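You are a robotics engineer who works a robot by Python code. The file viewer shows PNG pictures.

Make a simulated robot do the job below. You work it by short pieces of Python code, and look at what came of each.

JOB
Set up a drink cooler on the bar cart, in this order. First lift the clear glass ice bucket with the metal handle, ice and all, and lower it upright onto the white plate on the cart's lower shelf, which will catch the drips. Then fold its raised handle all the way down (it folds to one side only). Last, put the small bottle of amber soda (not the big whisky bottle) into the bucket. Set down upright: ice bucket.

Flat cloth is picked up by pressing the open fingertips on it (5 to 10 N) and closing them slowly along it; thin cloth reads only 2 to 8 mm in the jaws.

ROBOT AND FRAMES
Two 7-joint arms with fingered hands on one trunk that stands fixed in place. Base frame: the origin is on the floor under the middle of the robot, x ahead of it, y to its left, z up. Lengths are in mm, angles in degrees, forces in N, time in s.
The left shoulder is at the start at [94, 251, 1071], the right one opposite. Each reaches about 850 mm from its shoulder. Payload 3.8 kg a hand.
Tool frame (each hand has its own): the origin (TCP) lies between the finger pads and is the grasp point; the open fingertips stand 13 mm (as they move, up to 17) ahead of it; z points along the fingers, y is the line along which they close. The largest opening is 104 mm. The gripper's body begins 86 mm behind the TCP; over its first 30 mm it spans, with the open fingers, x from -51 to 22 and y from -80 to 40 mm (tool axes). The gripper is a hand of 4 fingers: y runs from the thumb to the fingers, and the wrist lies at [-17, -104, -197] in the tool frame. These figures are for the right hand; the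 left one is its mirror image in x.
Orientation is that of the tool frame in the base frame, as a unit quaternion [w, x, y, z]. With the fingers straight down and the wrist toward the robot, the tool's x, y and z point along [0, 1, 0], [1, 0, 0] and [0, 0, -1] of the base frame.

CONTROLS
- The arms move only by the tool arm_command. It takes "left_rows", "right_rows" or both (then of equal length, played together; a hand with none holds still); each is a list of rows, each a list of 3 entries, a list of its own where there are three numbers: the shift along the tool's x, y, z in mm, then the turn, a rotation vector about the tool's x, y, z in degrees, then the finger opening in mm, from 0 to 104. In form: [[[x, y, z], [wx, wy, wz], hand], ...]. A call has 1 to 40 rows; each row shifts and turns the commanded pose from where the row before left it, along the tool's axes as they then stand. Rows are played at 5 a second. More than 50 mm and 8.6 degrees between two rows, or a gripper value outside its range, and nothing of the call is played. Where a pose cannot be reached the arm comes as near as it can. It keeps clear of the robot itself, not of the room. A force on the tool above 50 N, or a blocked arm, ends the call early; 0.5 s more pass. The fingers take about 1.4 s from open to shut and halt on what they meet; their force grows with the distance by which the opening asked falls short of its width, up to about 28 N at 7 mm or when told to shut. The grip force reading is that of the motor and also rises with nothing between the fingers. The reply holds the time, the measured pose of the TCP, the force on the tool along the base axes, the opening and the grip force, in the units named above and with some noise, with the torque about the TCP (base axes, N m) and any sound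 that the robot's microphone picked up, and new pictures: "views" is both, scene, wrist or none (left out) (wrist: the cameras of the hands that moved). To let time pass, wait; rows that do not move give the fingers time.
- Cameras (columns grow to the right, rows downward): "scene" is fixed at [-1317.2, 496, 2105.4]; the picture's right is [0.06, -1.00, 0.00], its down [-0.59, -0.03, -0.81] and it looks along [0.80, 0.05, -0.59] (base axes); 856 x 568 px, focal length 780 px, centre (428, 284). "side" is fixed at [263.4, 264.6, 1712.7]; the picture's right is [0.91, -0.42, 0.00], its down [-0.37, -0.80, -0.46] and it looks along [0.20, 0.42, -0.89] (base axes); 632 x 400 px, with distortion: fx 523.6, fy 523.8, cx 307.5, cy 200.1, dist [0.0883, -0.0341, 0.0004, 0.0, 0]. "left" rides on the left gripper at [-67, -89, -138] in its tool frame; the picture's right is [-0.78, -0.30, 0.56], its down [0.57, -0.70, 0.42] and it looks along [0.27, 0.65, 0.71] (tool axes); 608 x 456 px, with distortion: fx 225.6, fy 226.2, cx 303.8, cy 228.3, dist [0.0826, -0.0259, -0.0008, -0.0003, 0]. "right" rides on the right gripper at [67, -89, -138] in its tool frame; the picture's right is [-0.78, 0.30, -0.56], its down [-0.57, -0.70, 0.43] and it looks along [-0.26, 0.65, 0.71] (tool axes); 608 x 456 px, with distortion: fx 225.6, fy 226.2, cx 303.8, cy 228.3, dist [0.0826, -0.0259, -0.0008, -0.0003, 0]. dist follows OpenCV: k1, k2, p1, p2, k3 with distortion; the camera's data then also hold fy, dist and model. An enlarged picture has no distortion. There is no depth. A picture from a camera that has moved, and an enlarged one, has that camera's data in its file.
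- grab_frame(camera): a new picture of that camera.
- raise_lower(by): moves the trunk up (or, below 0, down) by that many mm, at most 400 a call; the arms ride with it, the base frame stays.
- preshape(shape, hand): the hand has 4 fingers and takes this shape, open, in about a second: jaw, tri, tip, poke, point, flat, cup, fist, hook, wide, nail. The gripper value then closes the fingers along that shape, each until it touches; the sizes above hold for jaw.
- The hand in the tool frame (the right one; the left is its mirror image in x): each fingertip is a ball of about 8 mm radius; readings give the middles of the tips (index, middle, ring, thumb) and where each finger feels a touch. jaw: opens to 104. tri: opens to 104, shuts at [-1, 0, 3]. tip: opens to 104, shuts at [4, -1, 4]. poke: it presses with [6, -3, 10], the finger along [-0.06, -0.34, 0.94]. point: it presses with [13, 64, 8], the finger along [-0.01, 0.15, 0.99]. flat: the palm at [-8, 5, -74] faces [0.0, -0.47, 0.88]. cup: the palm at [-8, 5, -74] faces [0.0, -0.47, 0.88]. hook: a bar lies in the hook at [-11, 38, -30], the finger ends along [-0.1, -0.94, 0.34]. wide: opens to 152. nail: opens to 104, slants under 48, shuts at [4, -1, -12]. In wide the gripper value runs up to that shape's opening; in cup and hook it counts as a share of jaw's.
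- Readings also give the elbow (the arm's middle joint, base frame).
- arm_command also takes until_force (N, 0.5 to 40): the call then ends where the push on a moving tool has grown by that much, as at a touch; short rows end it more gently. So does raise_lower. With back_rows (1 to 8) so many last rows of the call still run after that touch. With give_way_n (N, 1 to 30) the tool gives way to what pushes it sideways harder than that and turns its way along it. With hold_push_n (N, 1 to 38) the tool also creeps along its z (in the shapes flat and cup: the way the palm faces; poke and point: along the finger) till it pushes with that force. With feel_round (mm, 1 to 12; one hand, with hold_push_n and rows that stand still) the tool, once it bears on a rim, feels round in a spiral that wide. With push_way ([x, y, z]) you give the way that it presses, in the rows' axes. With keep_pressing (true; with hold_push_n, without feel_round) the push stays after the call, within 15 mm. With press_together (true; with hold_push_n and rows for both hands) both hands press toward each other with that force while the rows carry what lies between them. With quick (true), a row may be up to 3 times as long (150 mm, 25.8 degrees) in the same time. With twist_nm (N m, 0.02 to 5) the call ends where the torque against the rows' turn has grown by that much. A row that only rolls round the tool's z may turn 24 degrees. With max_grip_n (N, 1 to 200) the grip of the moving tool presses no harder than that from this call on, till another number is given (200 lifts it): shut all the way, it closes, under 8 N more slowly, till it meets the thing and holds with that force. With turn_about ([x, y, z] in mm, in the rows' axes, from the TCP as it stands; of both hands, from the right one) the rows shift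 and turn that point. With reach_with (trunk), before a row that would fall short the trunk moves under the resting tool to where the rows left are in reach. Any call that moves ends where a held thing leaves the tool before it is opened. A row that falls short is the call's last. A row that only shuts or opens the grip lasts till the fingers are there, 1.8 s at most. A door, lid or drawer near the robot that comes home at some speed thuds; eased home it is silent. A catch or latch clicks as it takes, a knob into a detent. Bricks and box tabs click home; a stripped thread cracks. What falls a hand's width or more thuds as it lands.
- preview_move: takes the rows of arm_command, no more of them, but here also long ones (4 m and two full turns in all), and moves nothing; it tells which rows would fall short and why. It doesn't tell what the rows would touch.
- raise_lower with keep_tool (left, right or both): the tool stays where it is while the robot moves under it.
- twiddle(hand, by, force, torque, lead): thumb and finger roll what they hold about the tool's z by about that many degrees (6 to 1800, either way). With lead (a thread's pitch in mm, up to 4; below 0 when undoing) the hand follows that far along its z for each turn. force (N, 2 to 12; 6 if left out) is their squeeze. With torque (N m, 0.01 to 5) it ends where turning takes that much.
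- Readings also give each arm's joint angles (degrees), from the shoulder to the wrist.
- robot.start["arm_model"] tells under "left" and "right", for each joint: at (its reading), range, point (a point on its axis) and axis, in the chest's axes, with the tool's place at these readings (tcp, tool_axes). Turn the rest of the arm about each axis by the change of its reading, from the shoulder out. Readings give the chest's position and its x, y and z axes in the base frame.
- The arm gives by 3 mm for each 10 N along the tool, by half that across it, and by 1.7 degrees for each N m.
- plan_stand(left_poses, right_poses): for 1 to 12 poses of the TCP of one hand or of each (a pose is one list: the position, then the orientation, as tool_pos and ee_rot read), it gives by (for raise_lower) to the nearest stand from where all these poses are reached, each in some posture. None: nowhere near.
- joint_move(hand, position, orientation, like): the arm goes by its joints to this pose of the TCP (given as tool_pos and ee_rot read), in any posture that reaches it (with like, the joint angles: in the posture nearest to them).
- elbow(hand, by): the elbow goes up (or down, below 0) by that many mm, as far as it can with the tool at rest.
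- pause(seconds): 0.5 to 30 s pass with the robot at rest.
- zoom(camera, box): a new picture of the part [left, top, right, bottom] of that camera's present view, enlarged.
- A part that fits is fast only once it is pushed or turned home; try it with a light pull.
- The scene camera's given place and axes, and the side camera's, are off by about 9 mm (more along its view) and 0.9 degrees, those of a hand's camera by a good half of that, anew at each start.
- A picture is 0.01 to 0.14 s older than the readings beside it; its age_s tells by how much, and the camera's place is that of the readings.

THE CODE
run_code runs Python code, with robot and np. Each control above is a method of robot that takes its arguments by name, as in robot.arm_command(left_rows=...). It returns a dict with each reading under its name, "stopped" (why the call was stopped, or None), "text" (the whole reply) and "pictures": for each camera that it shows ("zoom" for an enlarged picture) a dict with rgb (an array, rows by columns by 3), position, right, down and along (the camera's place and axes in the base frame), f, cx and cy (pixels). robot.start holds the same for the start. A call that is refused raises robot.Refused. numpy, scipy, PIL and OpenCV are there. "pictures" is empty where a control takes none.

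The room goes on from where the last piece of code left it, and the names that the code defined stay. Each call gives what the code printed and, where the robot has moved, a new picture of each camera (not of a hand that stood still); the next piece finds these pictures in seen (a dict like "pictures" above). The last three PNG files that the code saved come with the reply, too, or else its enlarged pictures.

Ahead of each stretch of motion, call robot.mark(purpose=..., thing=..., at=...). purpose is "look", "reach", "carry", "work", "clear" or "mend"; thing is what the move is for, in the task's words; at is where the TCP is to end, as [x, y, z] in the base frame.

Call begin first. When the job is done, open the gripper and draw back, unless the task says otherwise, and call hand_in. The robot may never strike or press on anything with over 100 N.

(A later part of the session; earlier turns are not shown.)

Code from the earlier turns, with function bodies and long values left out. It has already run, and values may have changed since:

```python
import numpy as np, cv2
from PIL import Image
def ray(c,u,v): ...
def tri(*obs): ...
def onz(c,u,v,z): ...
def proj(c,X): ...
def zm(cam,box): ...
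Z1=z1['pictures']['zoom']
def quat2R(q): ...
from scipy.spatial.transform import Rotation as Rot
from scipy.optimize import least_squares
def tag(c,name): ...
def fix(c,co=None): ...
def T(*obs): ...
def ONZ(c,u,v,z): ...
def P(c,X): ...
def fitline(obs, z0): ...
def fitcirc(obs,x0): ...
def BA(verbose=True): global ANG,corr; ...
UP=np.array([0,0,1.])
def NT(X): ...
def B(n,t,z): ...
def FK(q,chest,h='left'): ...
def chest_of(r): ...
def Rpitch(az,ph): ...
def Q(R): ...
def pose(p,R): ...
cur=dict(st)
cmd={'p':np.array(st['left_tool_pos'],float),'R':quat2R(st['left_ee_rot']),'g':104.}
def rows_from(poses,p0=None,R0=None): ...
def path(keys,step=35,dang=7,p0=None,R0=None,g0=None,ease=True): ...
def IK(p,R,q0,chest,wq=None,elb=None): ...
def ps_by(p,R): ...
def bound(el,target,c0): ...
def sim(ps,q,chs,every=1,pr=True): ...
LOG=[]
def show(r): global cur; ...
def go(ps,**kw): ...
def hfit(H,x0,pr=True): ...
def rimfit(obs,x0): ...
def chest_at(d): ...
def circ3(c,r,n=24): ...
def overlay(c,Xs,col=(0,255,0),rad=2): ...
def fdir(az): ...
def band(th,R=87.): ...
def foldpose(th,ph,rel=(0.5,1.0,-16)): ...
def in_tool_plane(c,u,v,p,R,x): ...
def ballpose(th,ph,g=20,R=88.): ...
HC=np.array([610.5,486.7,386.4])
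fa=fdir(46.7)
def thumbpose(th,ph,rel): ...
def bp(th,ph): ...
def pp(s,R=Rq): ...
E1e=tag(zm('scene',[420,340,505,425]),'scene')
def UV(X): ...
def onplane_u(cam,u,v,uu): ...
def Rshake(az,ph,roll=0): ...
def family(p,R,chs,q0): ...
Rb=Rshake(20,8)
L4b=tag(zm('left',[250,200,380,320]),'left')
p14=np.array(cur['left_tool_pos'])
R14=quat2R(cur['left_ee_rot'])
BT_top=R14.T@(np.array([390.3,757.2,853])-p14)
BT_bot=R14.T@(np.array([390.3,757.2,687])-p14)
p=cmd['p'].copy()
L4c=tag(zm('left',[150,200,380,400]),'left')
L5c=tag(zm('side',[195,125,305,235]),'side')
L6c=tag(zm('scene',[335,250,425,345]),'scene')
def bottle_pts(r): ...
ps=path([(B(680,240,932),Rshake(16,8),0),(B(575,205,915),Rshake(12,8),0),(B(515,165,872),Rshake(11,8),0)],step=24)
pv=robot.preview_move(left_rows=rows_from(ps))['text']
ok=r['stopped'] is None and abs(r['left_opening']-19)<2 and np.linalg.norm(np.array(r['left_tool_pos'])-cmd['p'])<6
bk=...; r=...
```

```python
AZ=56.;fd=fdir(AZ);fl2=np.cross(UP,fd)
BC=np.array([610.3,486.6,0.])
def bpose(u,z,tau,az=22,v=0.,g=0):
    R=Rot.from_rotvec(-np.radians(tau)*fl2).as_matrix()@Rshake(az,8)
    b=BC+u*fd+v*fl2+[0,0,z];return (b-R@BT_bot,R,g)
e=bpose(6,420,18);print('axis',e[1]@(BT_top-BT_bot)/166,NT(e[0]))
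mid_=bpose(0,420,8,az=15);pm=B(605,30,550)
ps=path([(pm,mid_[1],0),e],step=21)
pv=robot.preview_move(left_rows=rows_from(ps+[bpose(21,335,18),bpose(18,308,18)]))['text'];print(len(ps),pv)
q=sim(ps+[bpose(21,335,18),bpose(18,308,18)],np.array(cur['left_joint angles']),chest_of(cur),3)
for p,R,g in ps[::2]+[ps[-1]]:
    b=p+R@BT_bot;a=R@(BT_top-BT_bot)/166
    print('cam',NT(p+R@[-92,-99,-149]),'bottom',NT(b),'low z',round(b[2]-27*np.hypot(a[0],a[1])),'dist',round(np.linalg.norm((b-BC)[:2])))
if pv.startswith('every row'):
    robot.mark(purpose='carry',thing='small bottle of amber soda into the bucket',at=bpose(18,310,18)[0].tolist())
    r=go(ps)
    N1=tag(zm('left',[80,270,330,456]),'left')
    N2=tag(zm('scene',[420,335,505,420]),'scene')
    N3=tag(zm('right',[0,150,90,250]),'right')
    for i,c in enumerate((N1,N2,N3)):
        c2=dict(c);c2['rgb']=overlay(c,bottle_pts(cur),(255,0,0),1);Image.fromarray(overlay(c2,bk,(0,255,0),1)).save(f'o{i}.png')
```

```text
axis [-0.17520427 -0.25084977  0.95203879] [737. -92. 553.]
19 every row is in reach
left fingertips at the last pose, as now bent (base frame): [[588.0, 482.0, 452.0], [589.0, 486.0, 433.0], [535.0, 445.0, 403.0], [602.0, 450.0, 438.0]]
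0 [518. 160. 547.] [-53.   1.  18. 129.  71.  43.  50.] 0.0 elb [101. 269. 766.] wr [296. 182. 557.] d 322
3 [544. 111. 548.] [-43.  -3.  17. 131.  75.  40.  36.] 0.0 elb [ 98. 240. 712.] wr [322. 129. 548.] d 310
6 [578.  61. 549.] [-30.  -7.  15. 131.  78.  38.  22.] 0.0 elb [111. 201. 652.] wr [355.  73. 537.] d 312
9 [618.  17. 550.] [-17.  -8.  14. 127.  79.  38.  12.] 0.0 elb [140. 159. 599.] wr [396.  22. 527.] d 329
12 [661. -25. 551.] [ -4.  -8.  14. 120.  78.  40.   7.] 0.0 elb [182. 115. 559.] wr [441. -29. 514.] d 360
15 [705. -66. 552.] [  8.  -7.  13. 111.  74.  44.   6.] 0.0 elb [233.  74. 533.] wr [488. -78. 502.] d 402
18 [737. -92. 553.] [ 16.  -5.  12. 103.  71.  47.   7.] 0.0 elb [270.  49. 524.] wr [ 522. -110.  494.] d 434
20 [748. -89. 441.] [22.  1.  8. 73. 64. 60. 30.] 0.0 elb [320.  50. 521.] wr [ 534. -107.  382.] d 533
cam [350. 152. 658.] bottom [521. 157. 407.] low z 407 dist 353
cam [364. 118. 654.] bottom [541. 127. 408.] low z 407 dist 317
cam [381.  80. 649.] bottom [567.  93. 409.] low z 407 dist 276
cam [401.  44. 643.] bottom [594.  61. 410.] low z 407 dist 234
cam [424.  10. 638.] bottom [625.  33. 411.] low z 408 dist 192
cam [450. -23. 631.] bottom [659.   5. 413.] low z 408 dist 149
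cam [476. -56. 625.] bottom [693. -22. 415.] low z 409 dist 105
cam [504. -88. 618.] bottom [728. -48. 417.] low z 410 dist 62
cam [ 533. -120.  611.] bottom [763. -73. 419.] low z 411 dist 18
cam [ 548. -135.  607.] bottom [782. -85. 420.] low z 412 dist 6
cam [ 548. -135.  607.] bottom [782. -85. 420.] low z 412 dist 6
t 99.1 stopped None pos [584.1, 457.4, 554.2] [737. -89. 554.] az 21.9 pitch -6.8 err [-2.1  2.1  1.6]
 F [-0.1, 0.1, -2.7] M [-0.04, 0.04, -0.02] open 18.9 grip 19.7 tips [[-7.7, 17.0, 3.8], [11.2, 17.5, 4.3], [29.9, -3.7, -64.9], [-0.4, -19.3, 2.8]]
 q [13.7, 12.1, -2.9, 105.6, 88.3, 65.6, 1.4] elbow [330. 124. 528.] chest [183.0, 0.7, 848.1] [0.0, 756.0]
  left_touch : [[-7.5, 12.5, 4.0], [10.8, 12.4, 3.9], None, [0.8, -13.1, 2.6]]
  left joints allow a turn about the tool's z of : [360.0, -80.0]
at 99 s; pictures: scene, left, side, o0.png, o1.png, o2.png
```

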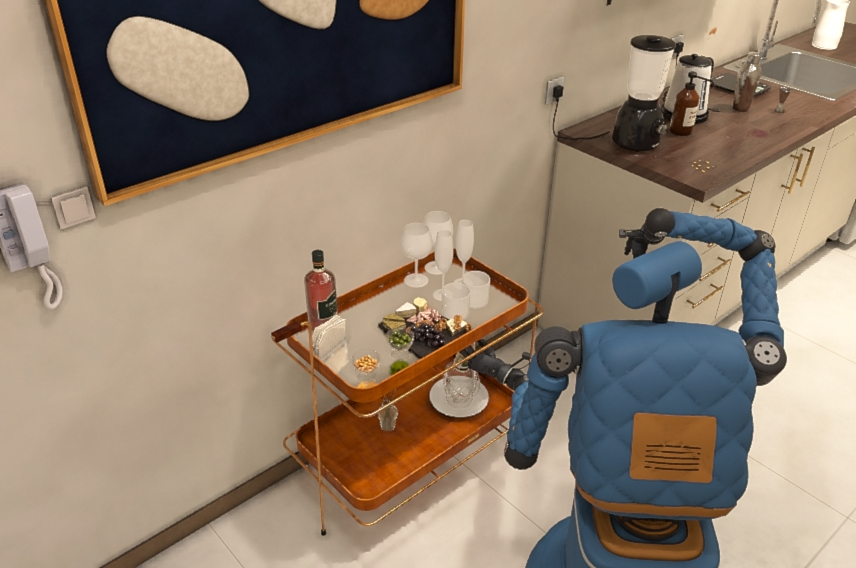

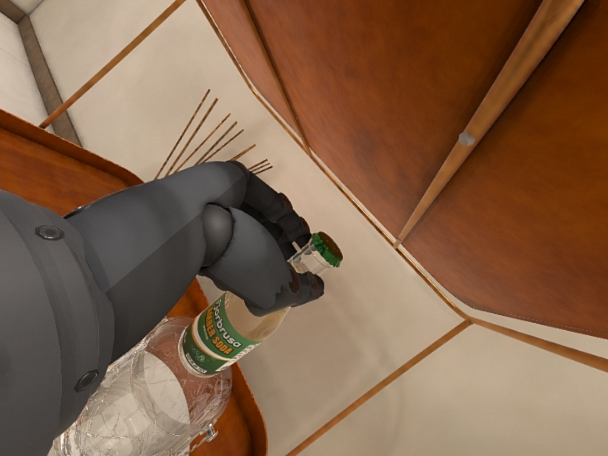

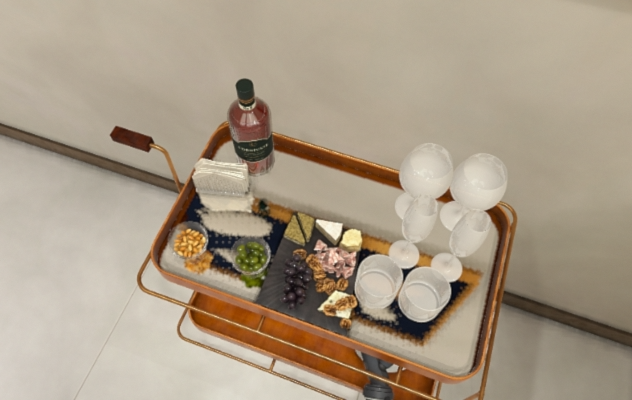

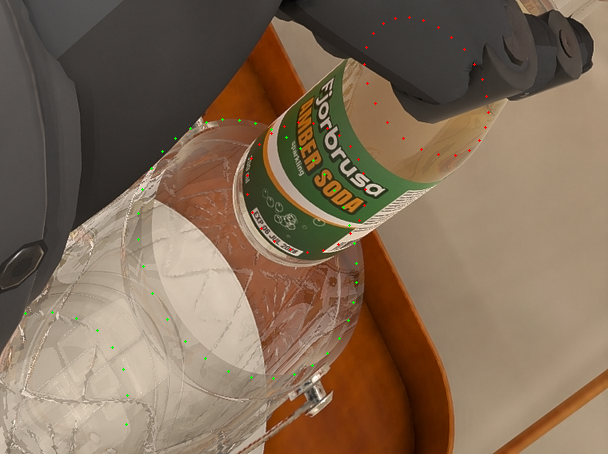

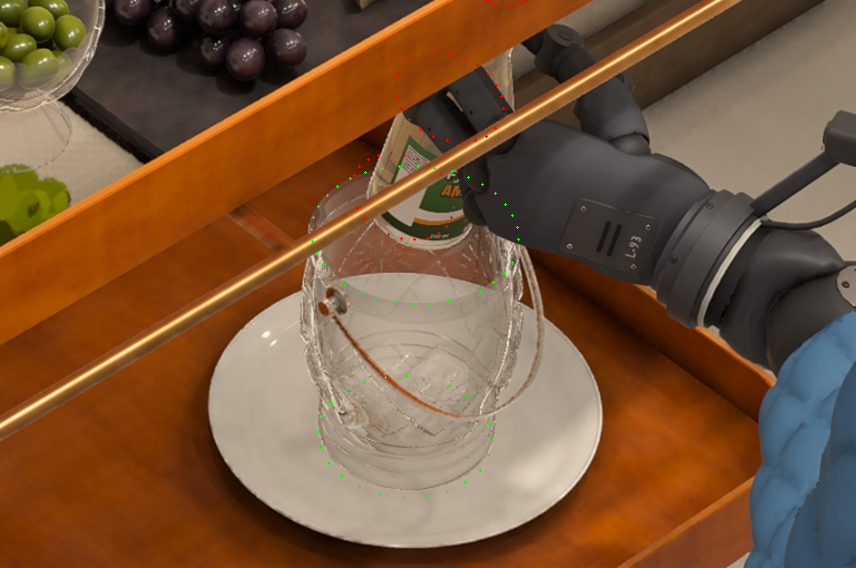

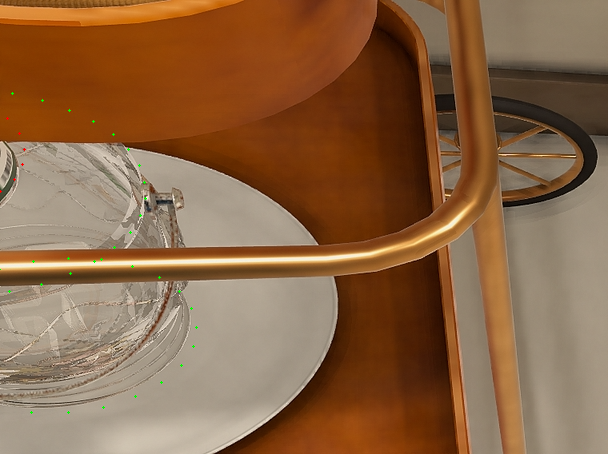

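```python
def cam_tool(c):  # tool pose implied by the hand picture
    return c
r15=cur;p15=np.array(cur['left_tool_pos']);R15=quat2R(cur['left_ee_rot'])
N1=tag(zm('left',[150,210,370,410]),'left')
print(N1['position']-(p15+R15@[-67,-89,-138]))
N4=tag(zm('scene',[440,345,490,395]),'scene')
N5=tag(zm('left',[100,300,270,456]),'left')
```

```text
[ 0.70113528 -3.25195934 -0.40134245]
at 99 s; pictures: 248_zoom.png, 249_zoom.png, 250_zoom.png
```

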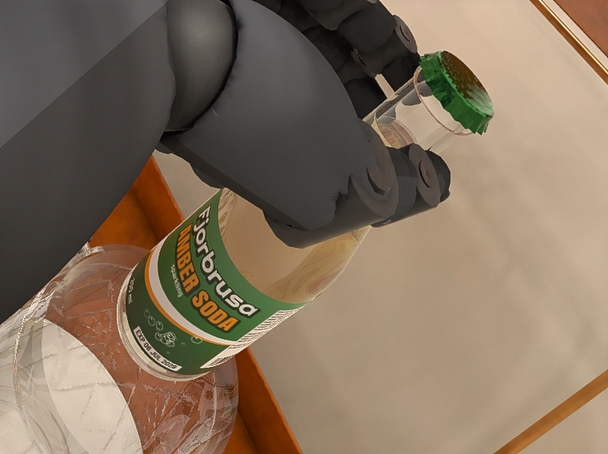

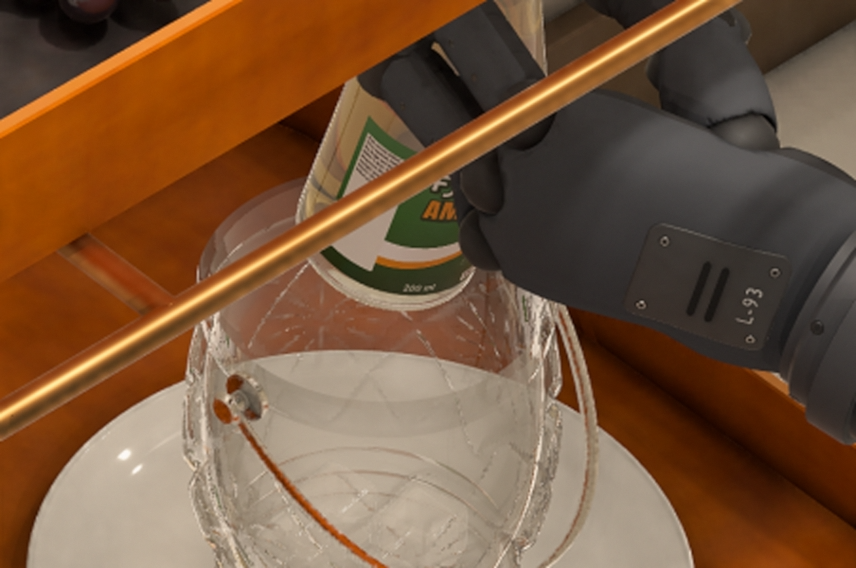

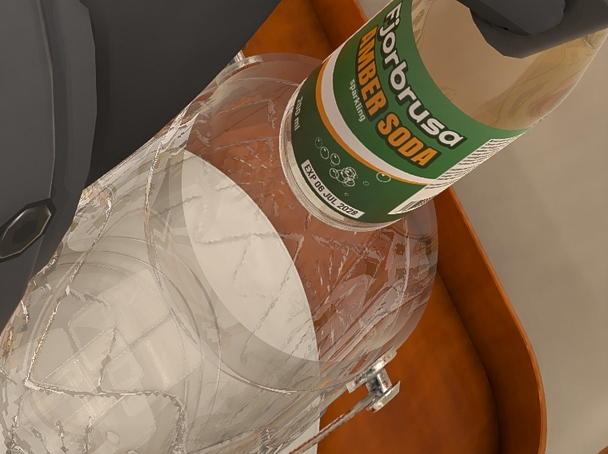

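```python
Mcam=R14.T@np.stack([L4b['right'],L4b['down'],L4b['along']],1)
def tool_from_cam(c):
    R=np.stack([c['right'],c['down'],c['along']],1)@Mcam.T;R=Rot.from_matrix(R).as_matrix()
    return np.array(c['position'])-R@[-67,-89,-138],R
pt,Rt=tool_from_cam(N5);print('tool',pt.round(1),(pt-cmd['p']).round(1),np.degrees(Rot.from_matrix(cmd['R'].T@Rt).as_rotvec()).round(1))
def ringres(rays,c,a,rad):
    e1=np.cross(a,[0,1,0]);e1/=np.linalg.norm(e1);e2=np.cross(a,e1);out=[]
    for p,d in rays:
        Qp=p+d*((c-p)@a)/(d@a);w=Qp-c;rr=np.linalg.norm(w);tg=np.cross(a,w/rr);k=np.cross(tg,d);k/=np.linalg.norm(k)
        out.append((rr-rad)*abs((w/rr)@k))
    return out
rimr=[ray(fix(N5),u,v) for u,v in ((280,54),(215,82),(160,160),(149,215),(175,295),(230,360),(290,392),(350,378),(420,310),(438,240))]
rimr2=[ray(fix(N4),u,v) for u,v in ((197,275),(225,215),(290,181),(225,375),(300,425),(390,440),(480,418))]
for nm,rr in (('hand',rimr),('scene',rimr2)):
    s=least_squares(lambda x:ringres(rr,np.array([x[0],x[1],398]),UP,x[2]),[610,487,51]);print('rim',nm,s.x.round(1),np.round(s.fun,1))
br=[ray(fix(N5),u,v) for u,v in ((280,135),(285,172),(310,210),(345,229),(385,224))]
br2=[ray(fix(N4),u,v) for u,v in ((297,215),(320,270),(360,300),(410,310),(455,295))]
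neck=pt+Rt@np.array([0,-0.5,3.3])
def bres(x,rr):
    a=np.array([x[0],x[1],1.]);a/=np.linalg.norm(a);c=neck-a*x[2]
    return ringres(rr,c,a,25.8)+[(x[2]-136.5)/1.5]
for nm,rr in (('hand',br),('scene',br2),('both',br+br2)):
    s=least_squares(bres,[-.15,-.2,137],args=(rr,));a=np.array([s.x[0],s.x[1],1.]);a/=np.linalg.norm(a);b=neck-a*139
    print(nm,s.x.round(3),'tilt',np.degrees(np.arccos(a[2])).round(1),'b',b.round(1),'u,v',((b-BC)@fd).round(1),((b-BC)@fl2).round(1),'tool',(Rt.T@(b-pt)).round(1),np.round(s.fun,1))
print('cap',P(N1,neck+a*26))
# same fit on the earlier upright picture, as a check of the method
pt0,Rt0=tool_from_cam(L4c);neck_=neck;neck=pt0+Rt0@np.array([0,-0.5,3.3])
s=least_squares(bres,[0,0,137],args=([ray(fix(L4c),u,v) for u,v in ((124,315),(129,352),(150,380),(180,393),(210,385))],));print('check',s.x.round(3),np.round(s.fun,1));neck=neck_
```

```text
tool [585.2 453.9 553.7] [-1.1 -1.4  1.1] [0.4 0.3 0. ]
rim hand [611.4 482.7  52.7] [ 1.3 -2.2 -0.2  1.4  0.7  0.3  0.8 -1.6 -1.   1.8]
rim scene [603.5 483.3  57.5] [-1.9  1.1  0.6 -0.   1.4  1.1 -1.5]
hand [ -0.137  -0.231 136.454] tilt 15.0 b [606.8 485.6 419.7] u,v -2.8 2.3 tool [138.4  -2.9  16.1] [ 0.2 -0.1 -0.2  0.1  0.1 -0. ]
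scene [-1.08000e-01 -2.27000e-01  1.36424e+02] tilt 14.1 b [602.9 485.2 419.1] u,v -5.3 5.4 tool [138.7  -1.8  12.3] [ 0.6 -0.6 -0.   0.2  0.4 -0.1]
both [-1.27000e-01 -2.29000e-01  1.37105e+02] tilt 14.7 b [605.4 485.4 419.5] u,v -3.7 3.4 tool [138.5  -2.5  14.8] [-1.2 -1.3 -1.  -0.1  0.8  0.1  0.   0.9  1.4  1.6  0.4]
cap [[466.07684729  84.26643513]]
check [-8.0000e-03 -9.0000e-03  1.3629e+02] [ 0.7 -0.3 -0.5  0.1  0.4 -0.1]
at 99 s; pictures: none, as the robot has not moved
```

```python
BC=np.array([611,484.5,0.]);BT_bot=np.array([138.5,-2.5,14.8]);BT_top=np.array([0,-0.5,3.3])+(np.array([0,-0.5,3.3])-BT_bot)*26/139
off=pt-cmd['p']
def bq(u,z,tau,v=0.,g=0):
    p,R,g=bpose(u,z,tau,22,v,g);return (p-off,R,g)
hp=[((33,24,-36),9.5),((32,10,-38),8.5),((31,-3,-41),9.5),((30,-4,-64),8),((33,28,-58),9),((34,30,-80),11),((11,17,4),8),((11,30,-10),9.5),((38,10,-90),11),((38,-10,-105),11),((38,-30,-120),11),((0,-32,-42),12),((0,-40,-70),18)]
def clear(p,R):
    out=[]
    for c,rad in hp:
        X=p+R@np.array(c,float);rr=np.linalg.norm((X-BC)[:2]);dr=max(0,abs(rr-49)-3);dz=max(0,X[2]-398)
        out.append(np.hypot(dr,dz)-rad)
    i=int(np.argmin(out));return round(out[i],1),hp[i][0]
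for u,z,t in ((22,345,18),(22,328,18),(20,320,16),(18,313,12),(16,307,8),(14.5,302,4),(14.5,296,4)):
    p,R,g=bpose(u,z,t);print(u,z,t,NT(p),clear(p,R))
ps=[bq(u,z,18) for u,z in ((-2,417),(2,410),(7,400),(12,388),(16,376),(19,365),(21,356),(22,350),(22,347))]
robot.mark(purpose='carry',thing='small bottle of amber soda into the bucket',at=bpose(14.5,302,4)[0].tolist())
r=go(ps)
N1=tag(zm('left',[110,250,330,440]),'left')
N2=tag(zm('scene',[430,350,500,420]),'scene')
N3=tag(zm('right',[0,165,60,245]),'right')
```

```text
22 345 18 [759. -92. 479.] (np.float64(35.7), (31, -3, -41))
22 328 18 [759. -92. 462.] (np.float64(18.7), (31, -3, -41))
20 320 16 [762. -91. 455.] (np.float64(13.0), (31, -3, -41))
18 313 12 [769. -90. 450.] (np.float64(10.3), (31, -3, -41))
16 307 8 [777. -89. 446.] (np.float64(8.0), (33, 24, -36))
14.5 302 4 [785. -87. 441.] (np.float64(5.1), (33, 24, -36))
14.5 296 4 [785. -87. 435.] (np.float64(-0.6), (33, 24, -36))
t 101.4 stopped None pos [602.5, 471.4, 479.5] [759. -92. 480.] az 21.8 pitch -7.1 err [-1.  -1.  -0.4]
 F [-0.1, 0.3, -2.9] M [-0.07, 0.06, 0.04] open 19.0 grip 20.0 tips [[-7.7, 17.0, 3.8], [11.2, 17.5, 4.3], [29.9, -3.7, -64.9], [-0.4, -19.3, 2.8]]
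 q [19.9, 13.2, -5.3, 85.1, 83.0, 68.0, 17.3] elbow [354. 104. 526.] chest [183.0, 0.7, 848.2] [0.0, 756.0]
  left_touch : [[-7.8, 12.2, 4.0], [10.8, 11.2, 4.1], None, [0.1, -12.8, 3.5]]
  left joints allow a turn about the tool's z of : [360.0, -90.0]
at 101 s; pictures: scene, left, side, 252_zoom.png, 253_zoom.png, 254_zoom.png
```

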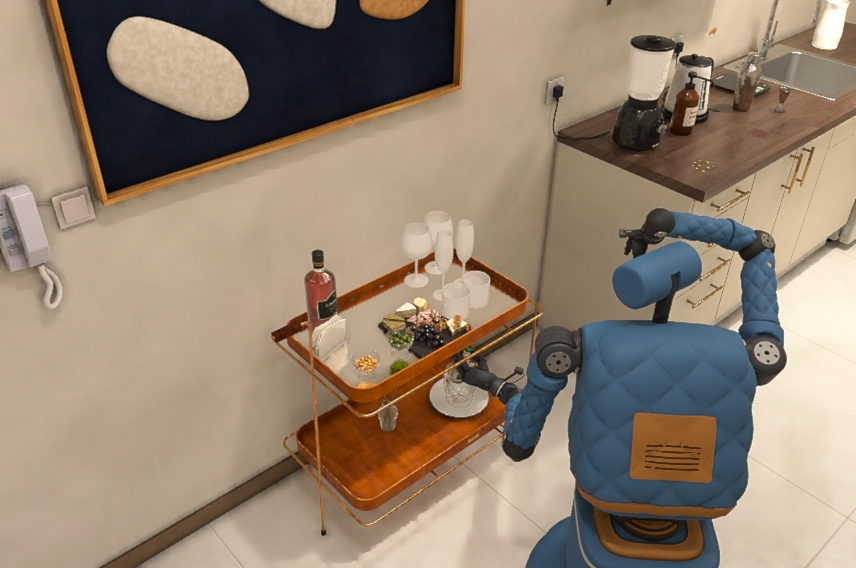

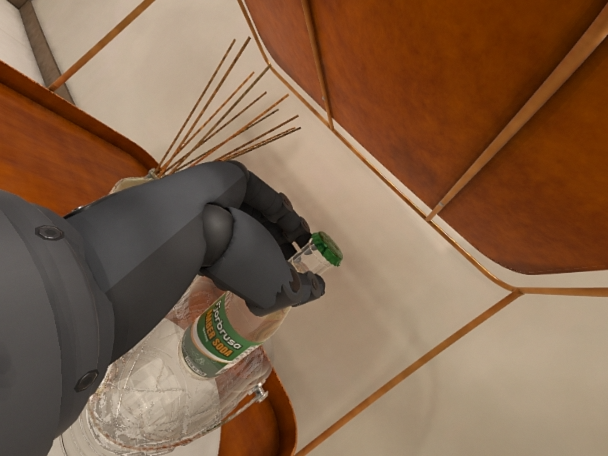

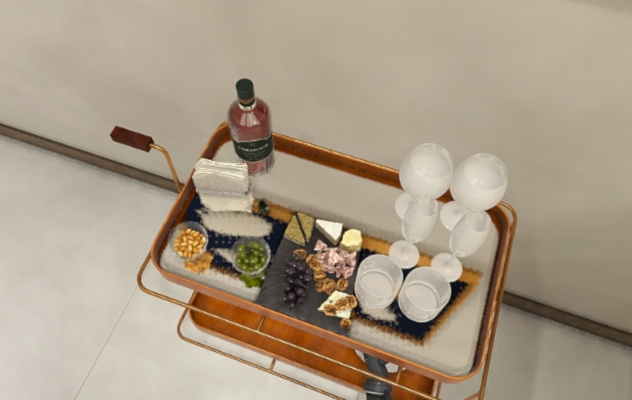

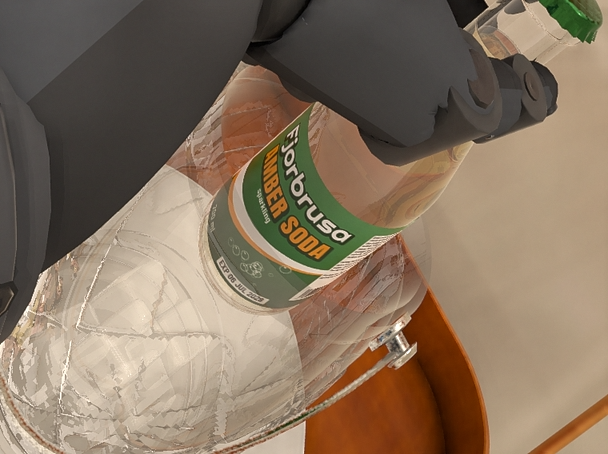

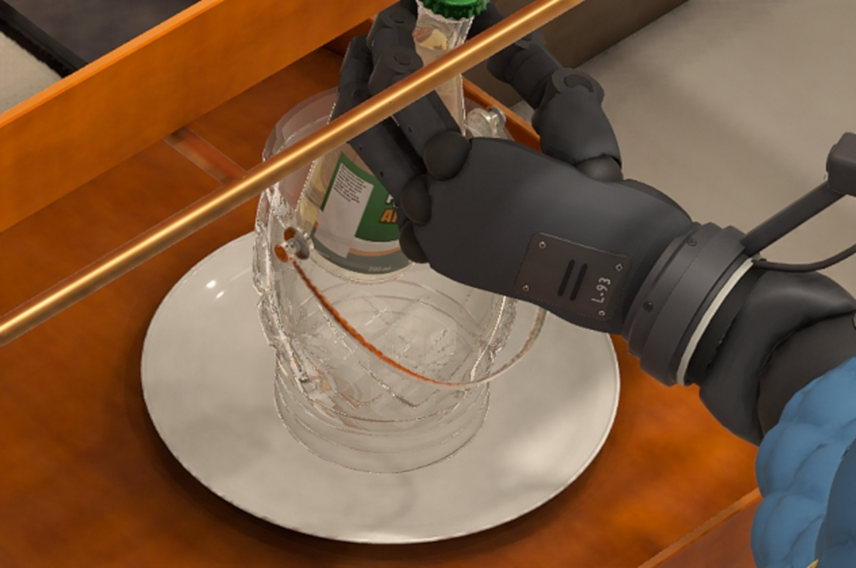

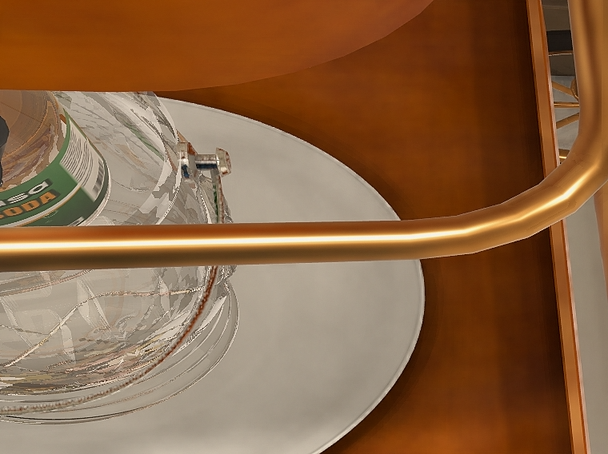

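```python
pt,Rt=tool_from_cam(N1);print('tool',pt.round(1),(pt-cmd['p']).round(1))
neck=pt+Rt@np.array([0,-0.5,3.3])
br=[ray(fix(N1),u,v) for u,v in ((198,240),(204,272),(225,299),(252,313),(280,311))]
br2=[ray(fix(N2),u,v) for u,v in ((320,262),(345,277),(375,281),(405,272))]
for nm,rr in (('hand',br),('scene',br2),('both',br+br2)):
    s=least_squares(bres,[-.15,-.2,137],args=(rr,));a=np.array([s.x[0],s.x[1],1.]);a/=np.linalg.norm(a);b=neck-a*139
    print(nm,s.x.round(3),'tilt',np.degrees(np.arccos(a[2])).round(1),'b',b.round(1),'u,v',((b-BC)@fd).round(1),((b-BC)@fl2).round(1),'tool',(Rt.T@(b-pt)).round(1),np.round(s.fun,1))
print('pivR',P(N1,HC+61*np.cross(fa,UP)).round(0),'seen 408,355', T((N1,408,355),(N3,225,161)))
CU=np.array([602,470.1,309.7]);print('cube u,v',(CU-BC)@fd,(CU-BC)@fl2)
cube=[CU+10*(i*fd+j*fl2+k*UP) for i in(-1,1) for j in(-1,1) for k in (1,)]
N6=tag(zm('left',[110,350,220,440]),'left')
im=N6['rgb'].astype(float);im=np.clip((im-np.median(im))*3+140,0,255).astype(np.uint8);c2=dict(N6);c2['rgb']=im
Image.fromarray(overlay(c2,cube,(255,0,0),2)).save('o0.png')
```

```text
tool [602.5 471.  479.3] [-1.  -1.3 -0.7]
hand [ -0.144  -0.217 136.467] tilt 14.6 b [625.1 500.9 345. ] u,v 21.5 -2.5 tool [138.4  -5.3  15.2] [ 0.1  0.  -0.2  0.   0.1 -0. ]
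scene [ -0.142  -0.194 136.504] tilt 13.5 b [625.  498.  344.4] u,v 19.0 -4.0 tool [138.4  -8.   14. ] [-0.1  0.2 -0.1  0.   0. ]
both [-1.35000e-01 -2.07000e-01  1.35274e+02] tilt 13.9 b [624.  499.8 344.7] u,v 19.9 -2.2 tool [138.5  -6.   13.7] [-0.5 -0.4 -0.6 -0.2  0.  -0.5  0.2  0.3  1.1 -0.8]
pivR [[397. 355.]] seen 408,355 (array([653.2, 442.4, 392. ]), [1.3, 1.3])
cube u,v -16.970877176029305 -0.5910396569833651
at 101 s; pictures: o0.png
```

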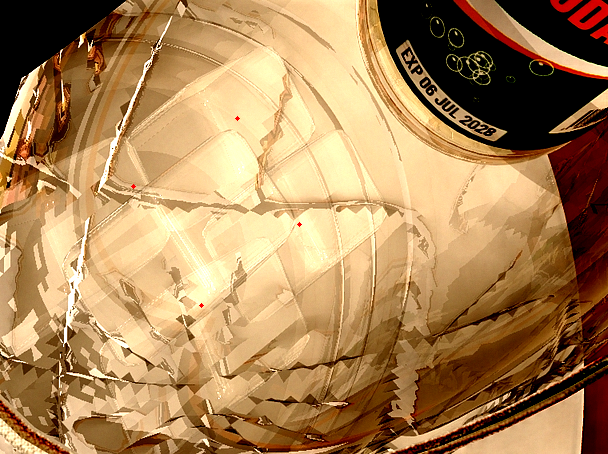

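```python
off=pt-cmd['p']
keys=[(22.5,343,18),(23.5,339,18),(24,335,18),(24,331,18),(24,327,18),(23.5,323,17.5),(22.5,319,16),(21,315.5,14),(19.5,312.5,12),(18,310,10),(17,307.5,8),(16.5,305.5,6.5),(16,303.5,6),(16,301.5,6),(16,299.5,6),(16,298,6)]
ps=[bq(u,z,t,v=2) for u,z,t in keys]
r=go(ps,until_force=2.8)
N1=tag(zm('left',[110,230,330,420]),'left')
N2=tag(zm('scene',[430,350,500,420]),'scene')
N3=tag(zm('right',[0,165,60,245]),'right')
pt,Rt=tool_from_cam(N1);b=pt+Rt@BT_bot;print('bottom by model',b.round(1),((b-BC)@fd).round(1),clear(pt,Rt))
```

```text
t 105.3 stopped stopped in row 16 (left hand): the force on the tool changed by as much as was asked; the commanded pose now lies on the row's line, as far along as the tool got pos [613.4, 492.3, 439.1] [782. -85. 439.] az 22.2 pitch 3.1 err [0. 0. 0.]
 F [0.2, -0.1, -2.1] M [-0.02, 0.04, -0.02] open 19.0 grip 20.1 tips [[-7.7, 17.0, 3.8], [11.2, 17.5, 4.3], [29.9, -3.7, -64.9], [-0.4, -19.3, 2.8]]
 q [20.5, 11.6, -0.9, 85.2, 94.4, 59.9, 10.1] elbow [352.  96. 524.] chest [183.0, 0.6, 848.2] [0.0, 756.0]
  left_touch : [[-7.7, 11.1, 5.0], [10.7, 11.5, 3.7], None, [-0.3, -13.6, 2.4]]
  left joints allow a turn about the tool's z of : [360.0, -70.0]
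  stopped in row 16 (left hand) : the force on the tool changed by as much as was asked; the commanded pose now lies on the row's line, as far along as the tool got
bottom by model [617.1 500.3 301.1] 16.5 (np.float64(3.1), (33, 24, -36))
at 105 s; pictures: scene, left, side, 258_zoom.png, 259_zoom.png, 260_zoom.png
```

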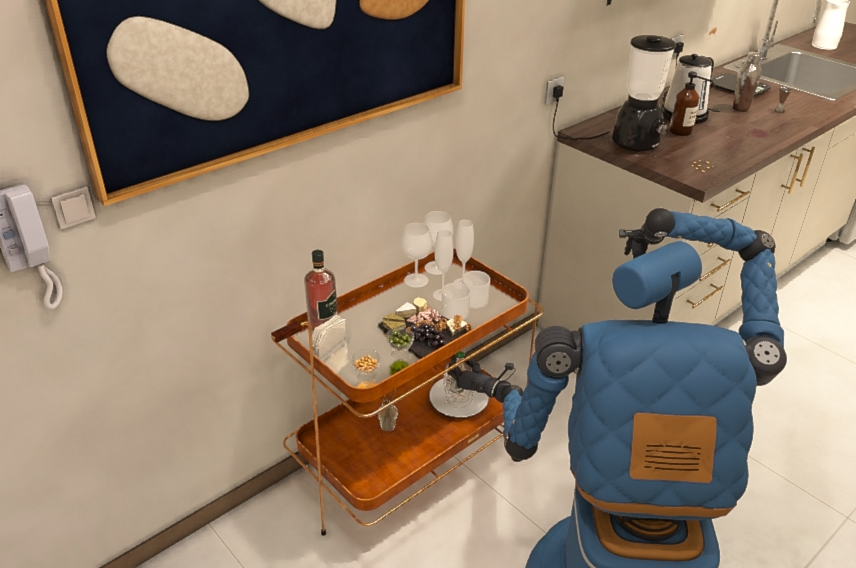

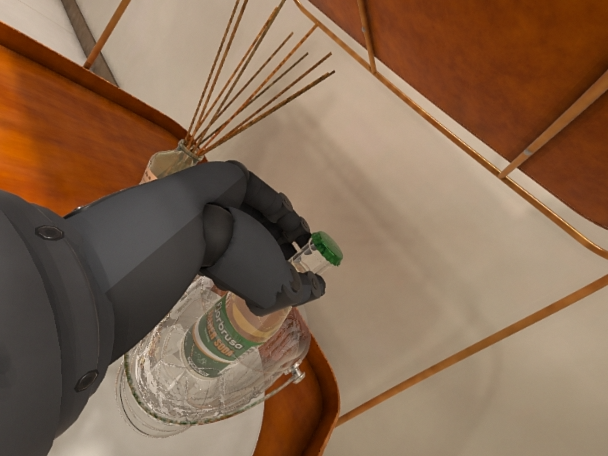

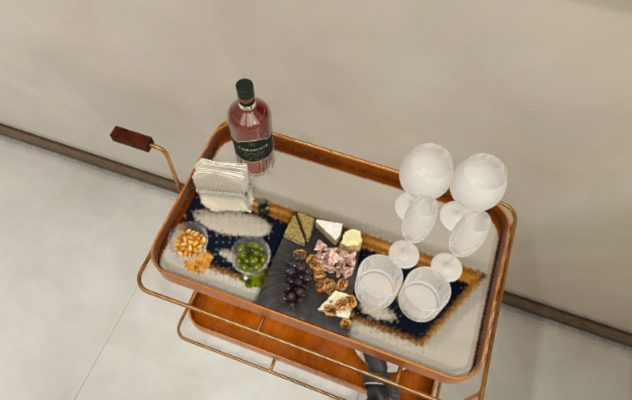

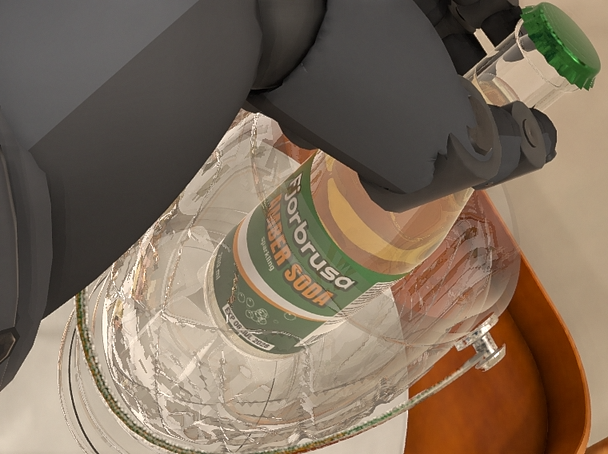

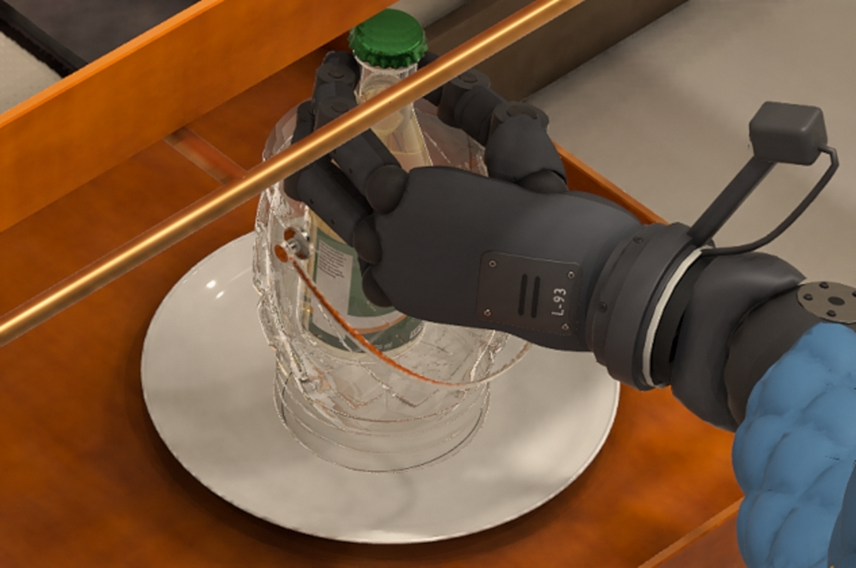

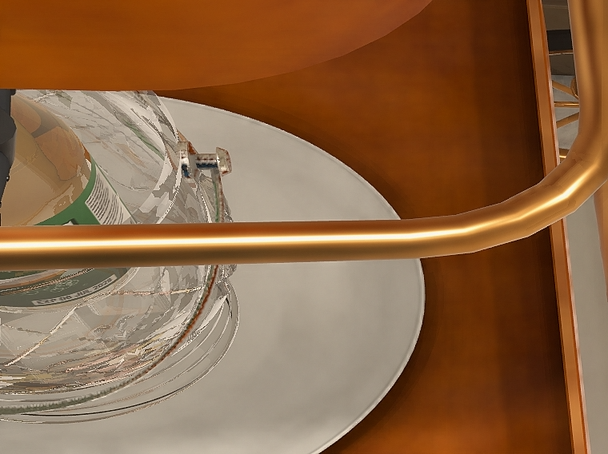

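```python
robot.mark(purpose='clear',thing='small bottle of amber soda',at=B(520,20,480).tolist())
p=cmd['p'].copy();R=cmd['R']
r=go([(p,R,26),(p+[0,0,1],R,36),(p+[0,0,3],R,50),(p+[0,0,6],R,62),(p+[0,0,8],R,66)])
N1=tag(zm('left',[110,210,350,420]),'left')
N2=tag(zm('scene',[430,345,505,420]),'scene')
```

```text
t 107.8 stopped None pos [613.1, 492.5, 446.4] [782. -84. 446.] az 22.2 pitch 2.9 err [-0.3  0.2 -0.7]
 F [-1.0, 0.8, 0.6] M [0.02, -0.02, -0.01] open 64.2 grip 0.1 tips [[-9.3, 39.5, 3.4], [10.9, 41.3, 4.1], [30.6, -6.5, -54.2], [0.1, -40.5, 3.4]]
 q [20.4, 12.7, -1.9, 86.6, 96.2, 61.0, 8.9] elbow [354.  99. 524.] chest [182.9, 0.6, 848.2] [0.0, 756.0]
  left joints allow a turn about the tool's z of : [360.0, -70.0]
at 108 s; pictures: scene, left, side, 263_zoom.png, 264_zoom.png
```

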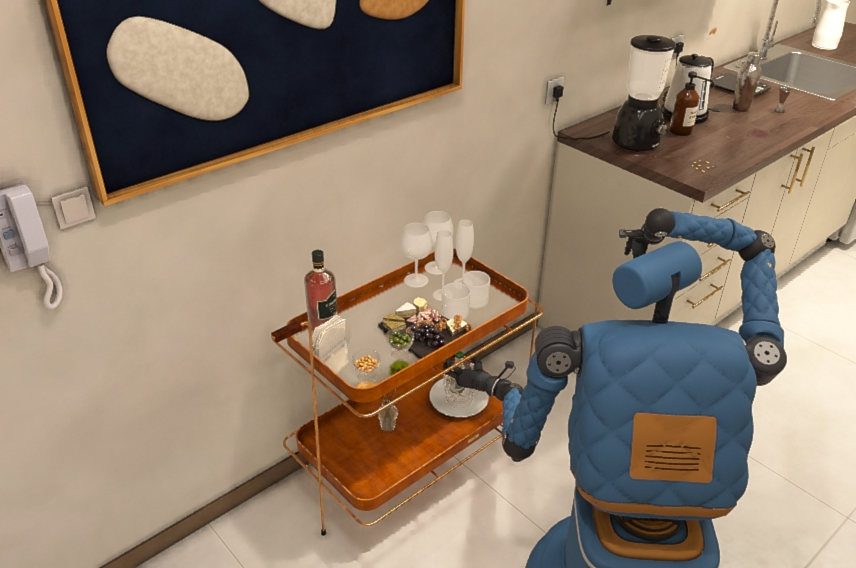

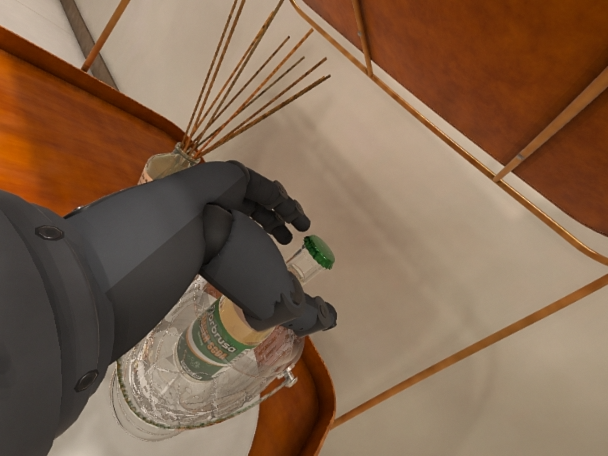

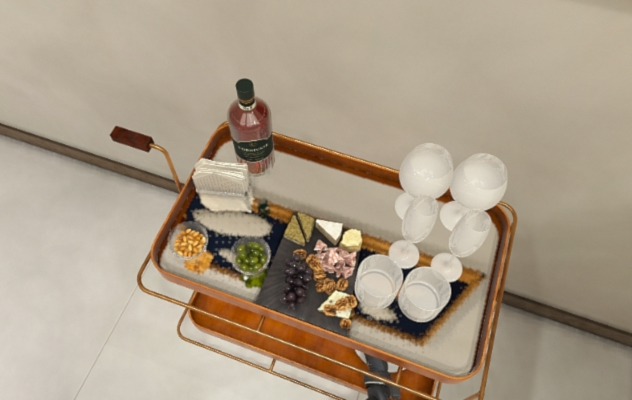

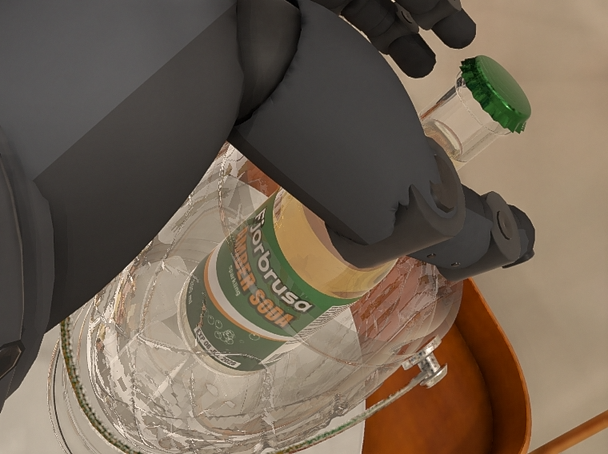

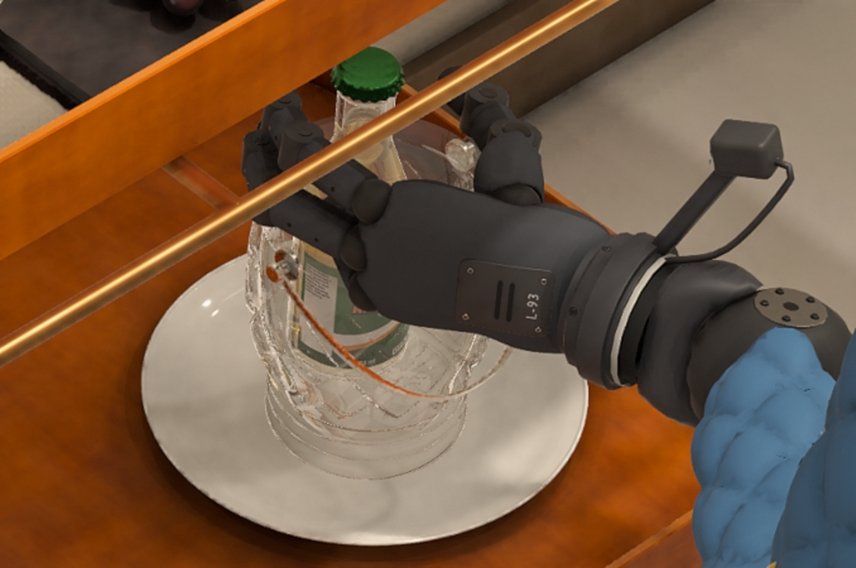

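```python
R=cmd['R'];p=cmd['p']
ps=path([(p-70*fdir(23)+[0,0,12],R,80),(B(545,30,480),Rshake(18,6),104)],step=26)
pv=robot.preview_move(left_rows=rows_from(ps))['text'];print(len(ps),pv)
if pv.startswith('every row'):
    robot.mark(purpose='clear',thing='ice bucket with the soda bottle',at=ps[-1][0].tolist())
    r=go(ps)
    V1=tag(zm('left',[270,260,450,440]),'left')
    V2=tag(zm('scene',[420,340,505,425]),'scene')
    V3=tag(zm('side',[130,70,530,400]),'side')
```

```text
13 every row is in reach
left fingertips at the last pose, as now bent (base frame): [[357.0, 446.0, 490.0], [354.0, 446.0, 469.0], [313.0, 382.0, 456.0], [380.0, 368.0, 479.0]]
t 111.0 stopped None pos [363.8, 406.5, 480.7] [545.  31. 481.] az 18.4 pitch 6.1 err [-0.9  0.4  0.7]
 F [0.2, 0.2, -0.3] M [-0.03, -0.01, -0.01] open 99.1 grip 0.0 tips [[-12.1, 54.8, 4.2], [11.4, 59.7, 3.9], [30.6, -6.5, -54.2], [0.8, -59.9, 0.3]]
 q [-26.0, 12.4, -9.4, 121.2, 85.8, 71.0, 20.0] elbow [192. 253. 634.] chest [180.6, -0.1, 851.0] [0.0, 756.0]
  left joints allow a turn about the tool's z of : [360.0, -220.0]
at 111 s; pictures: scene, left, side, 268_zoom.png, 269_zoom.png, 270_zoom.png
```

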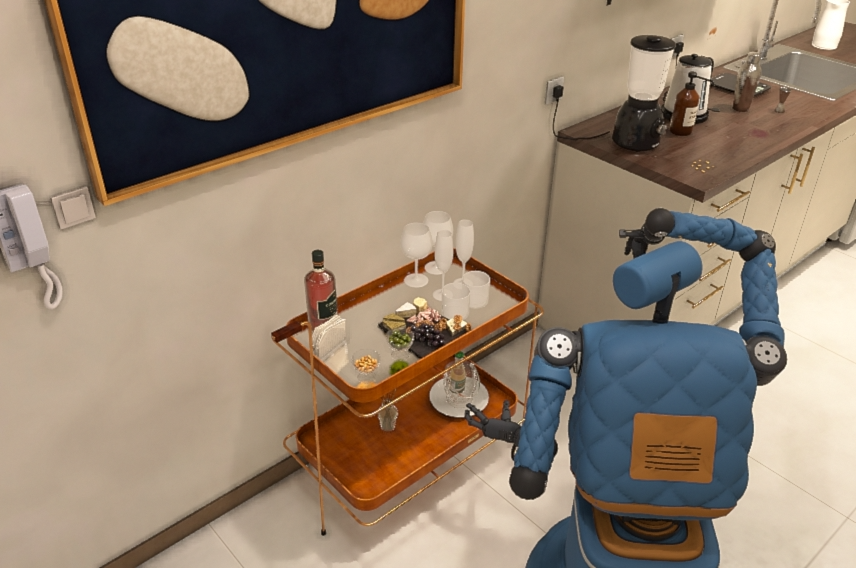

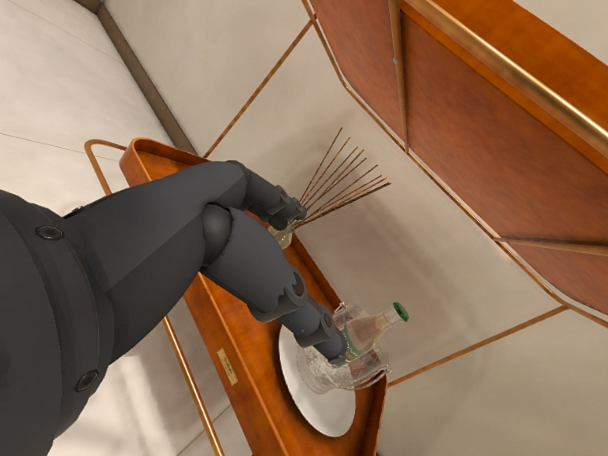

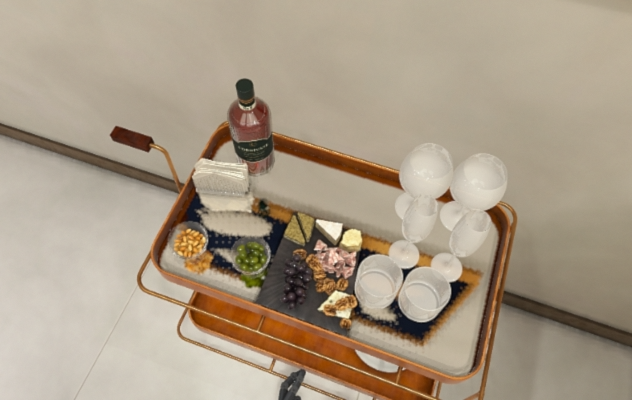

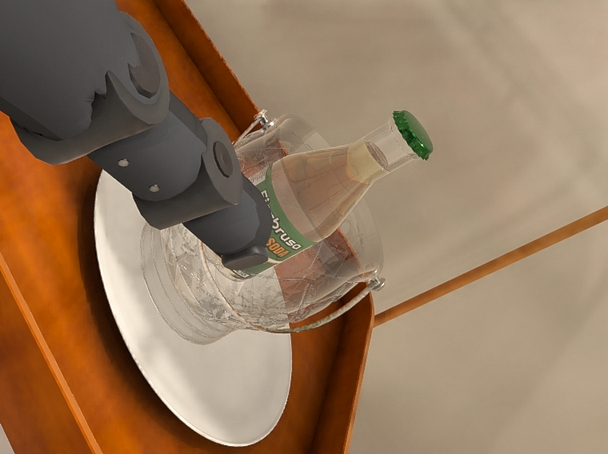

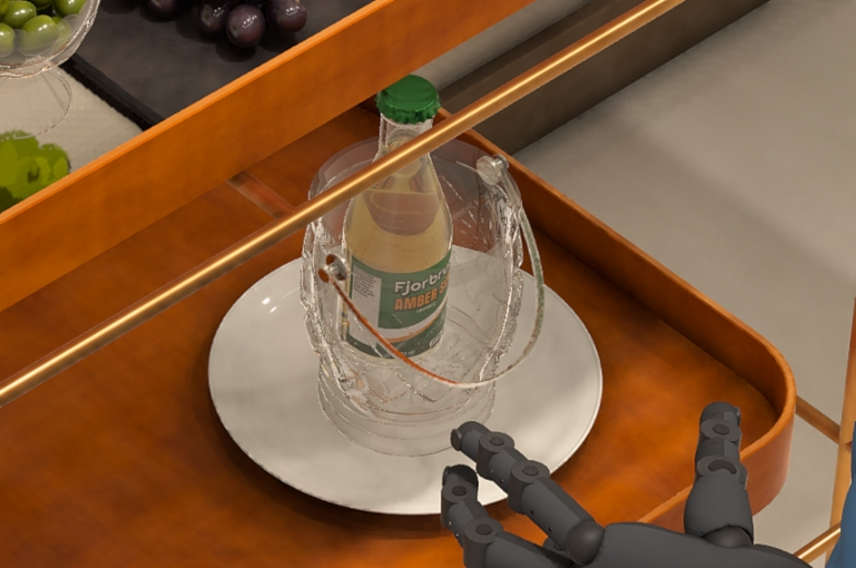

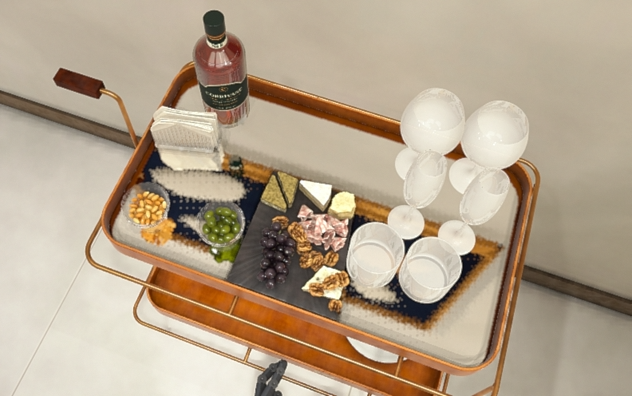

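```python
print('cap',T((V1,415,133),(V2,408,93)))
V4=tag(zm('scene',[420,340,505,425]),'scene')
Zend=tag(zm('scene',[260,200,560,540]),'scene')
Image.fromarray(np.concatenate([Z1['rgb'][:, 180:680],Zend['rgb'][:,180:680]],1)).save('o0.png')
Image.fromarray(np.concatenate([E1e['rgb'][60:520,190:620],V4['rgb'][60:520,190:620]],1)).save('o1.png')
print([ (l['time_s'],k,v) for l in LOG for k,v in l.items() if 'sound' in k or 'heard' in k])
```

```text
cap (array([614.7, 491.7, 463.7]), [0.6, 0.6])
[]
at 111 s; pictures: o0.png, o1.png
```

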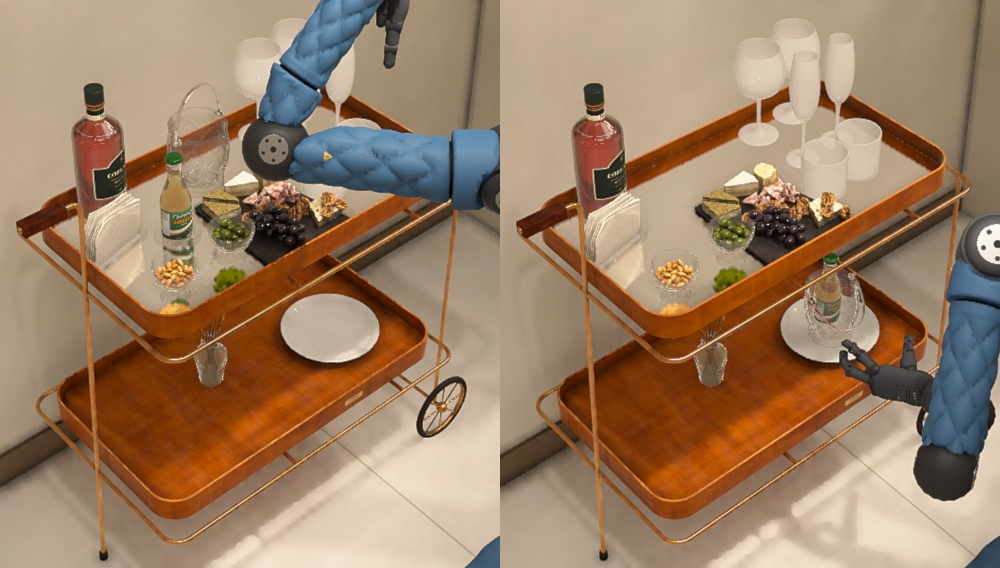

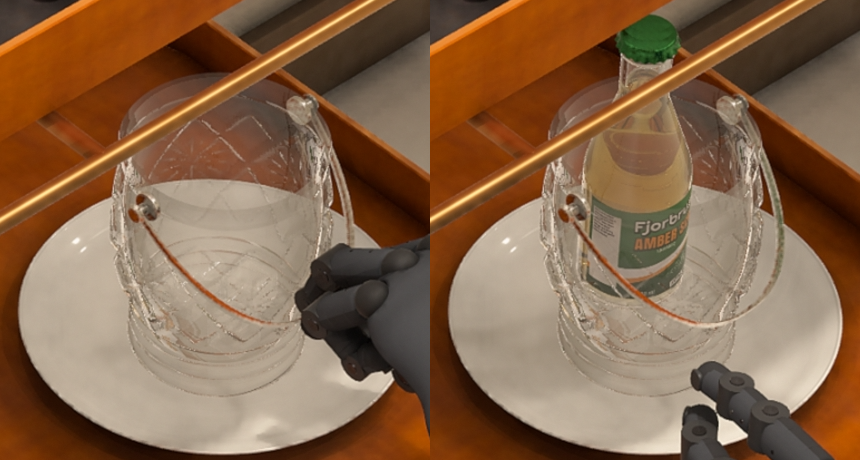

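Request:
hand_in()

```text
Handed in.
```

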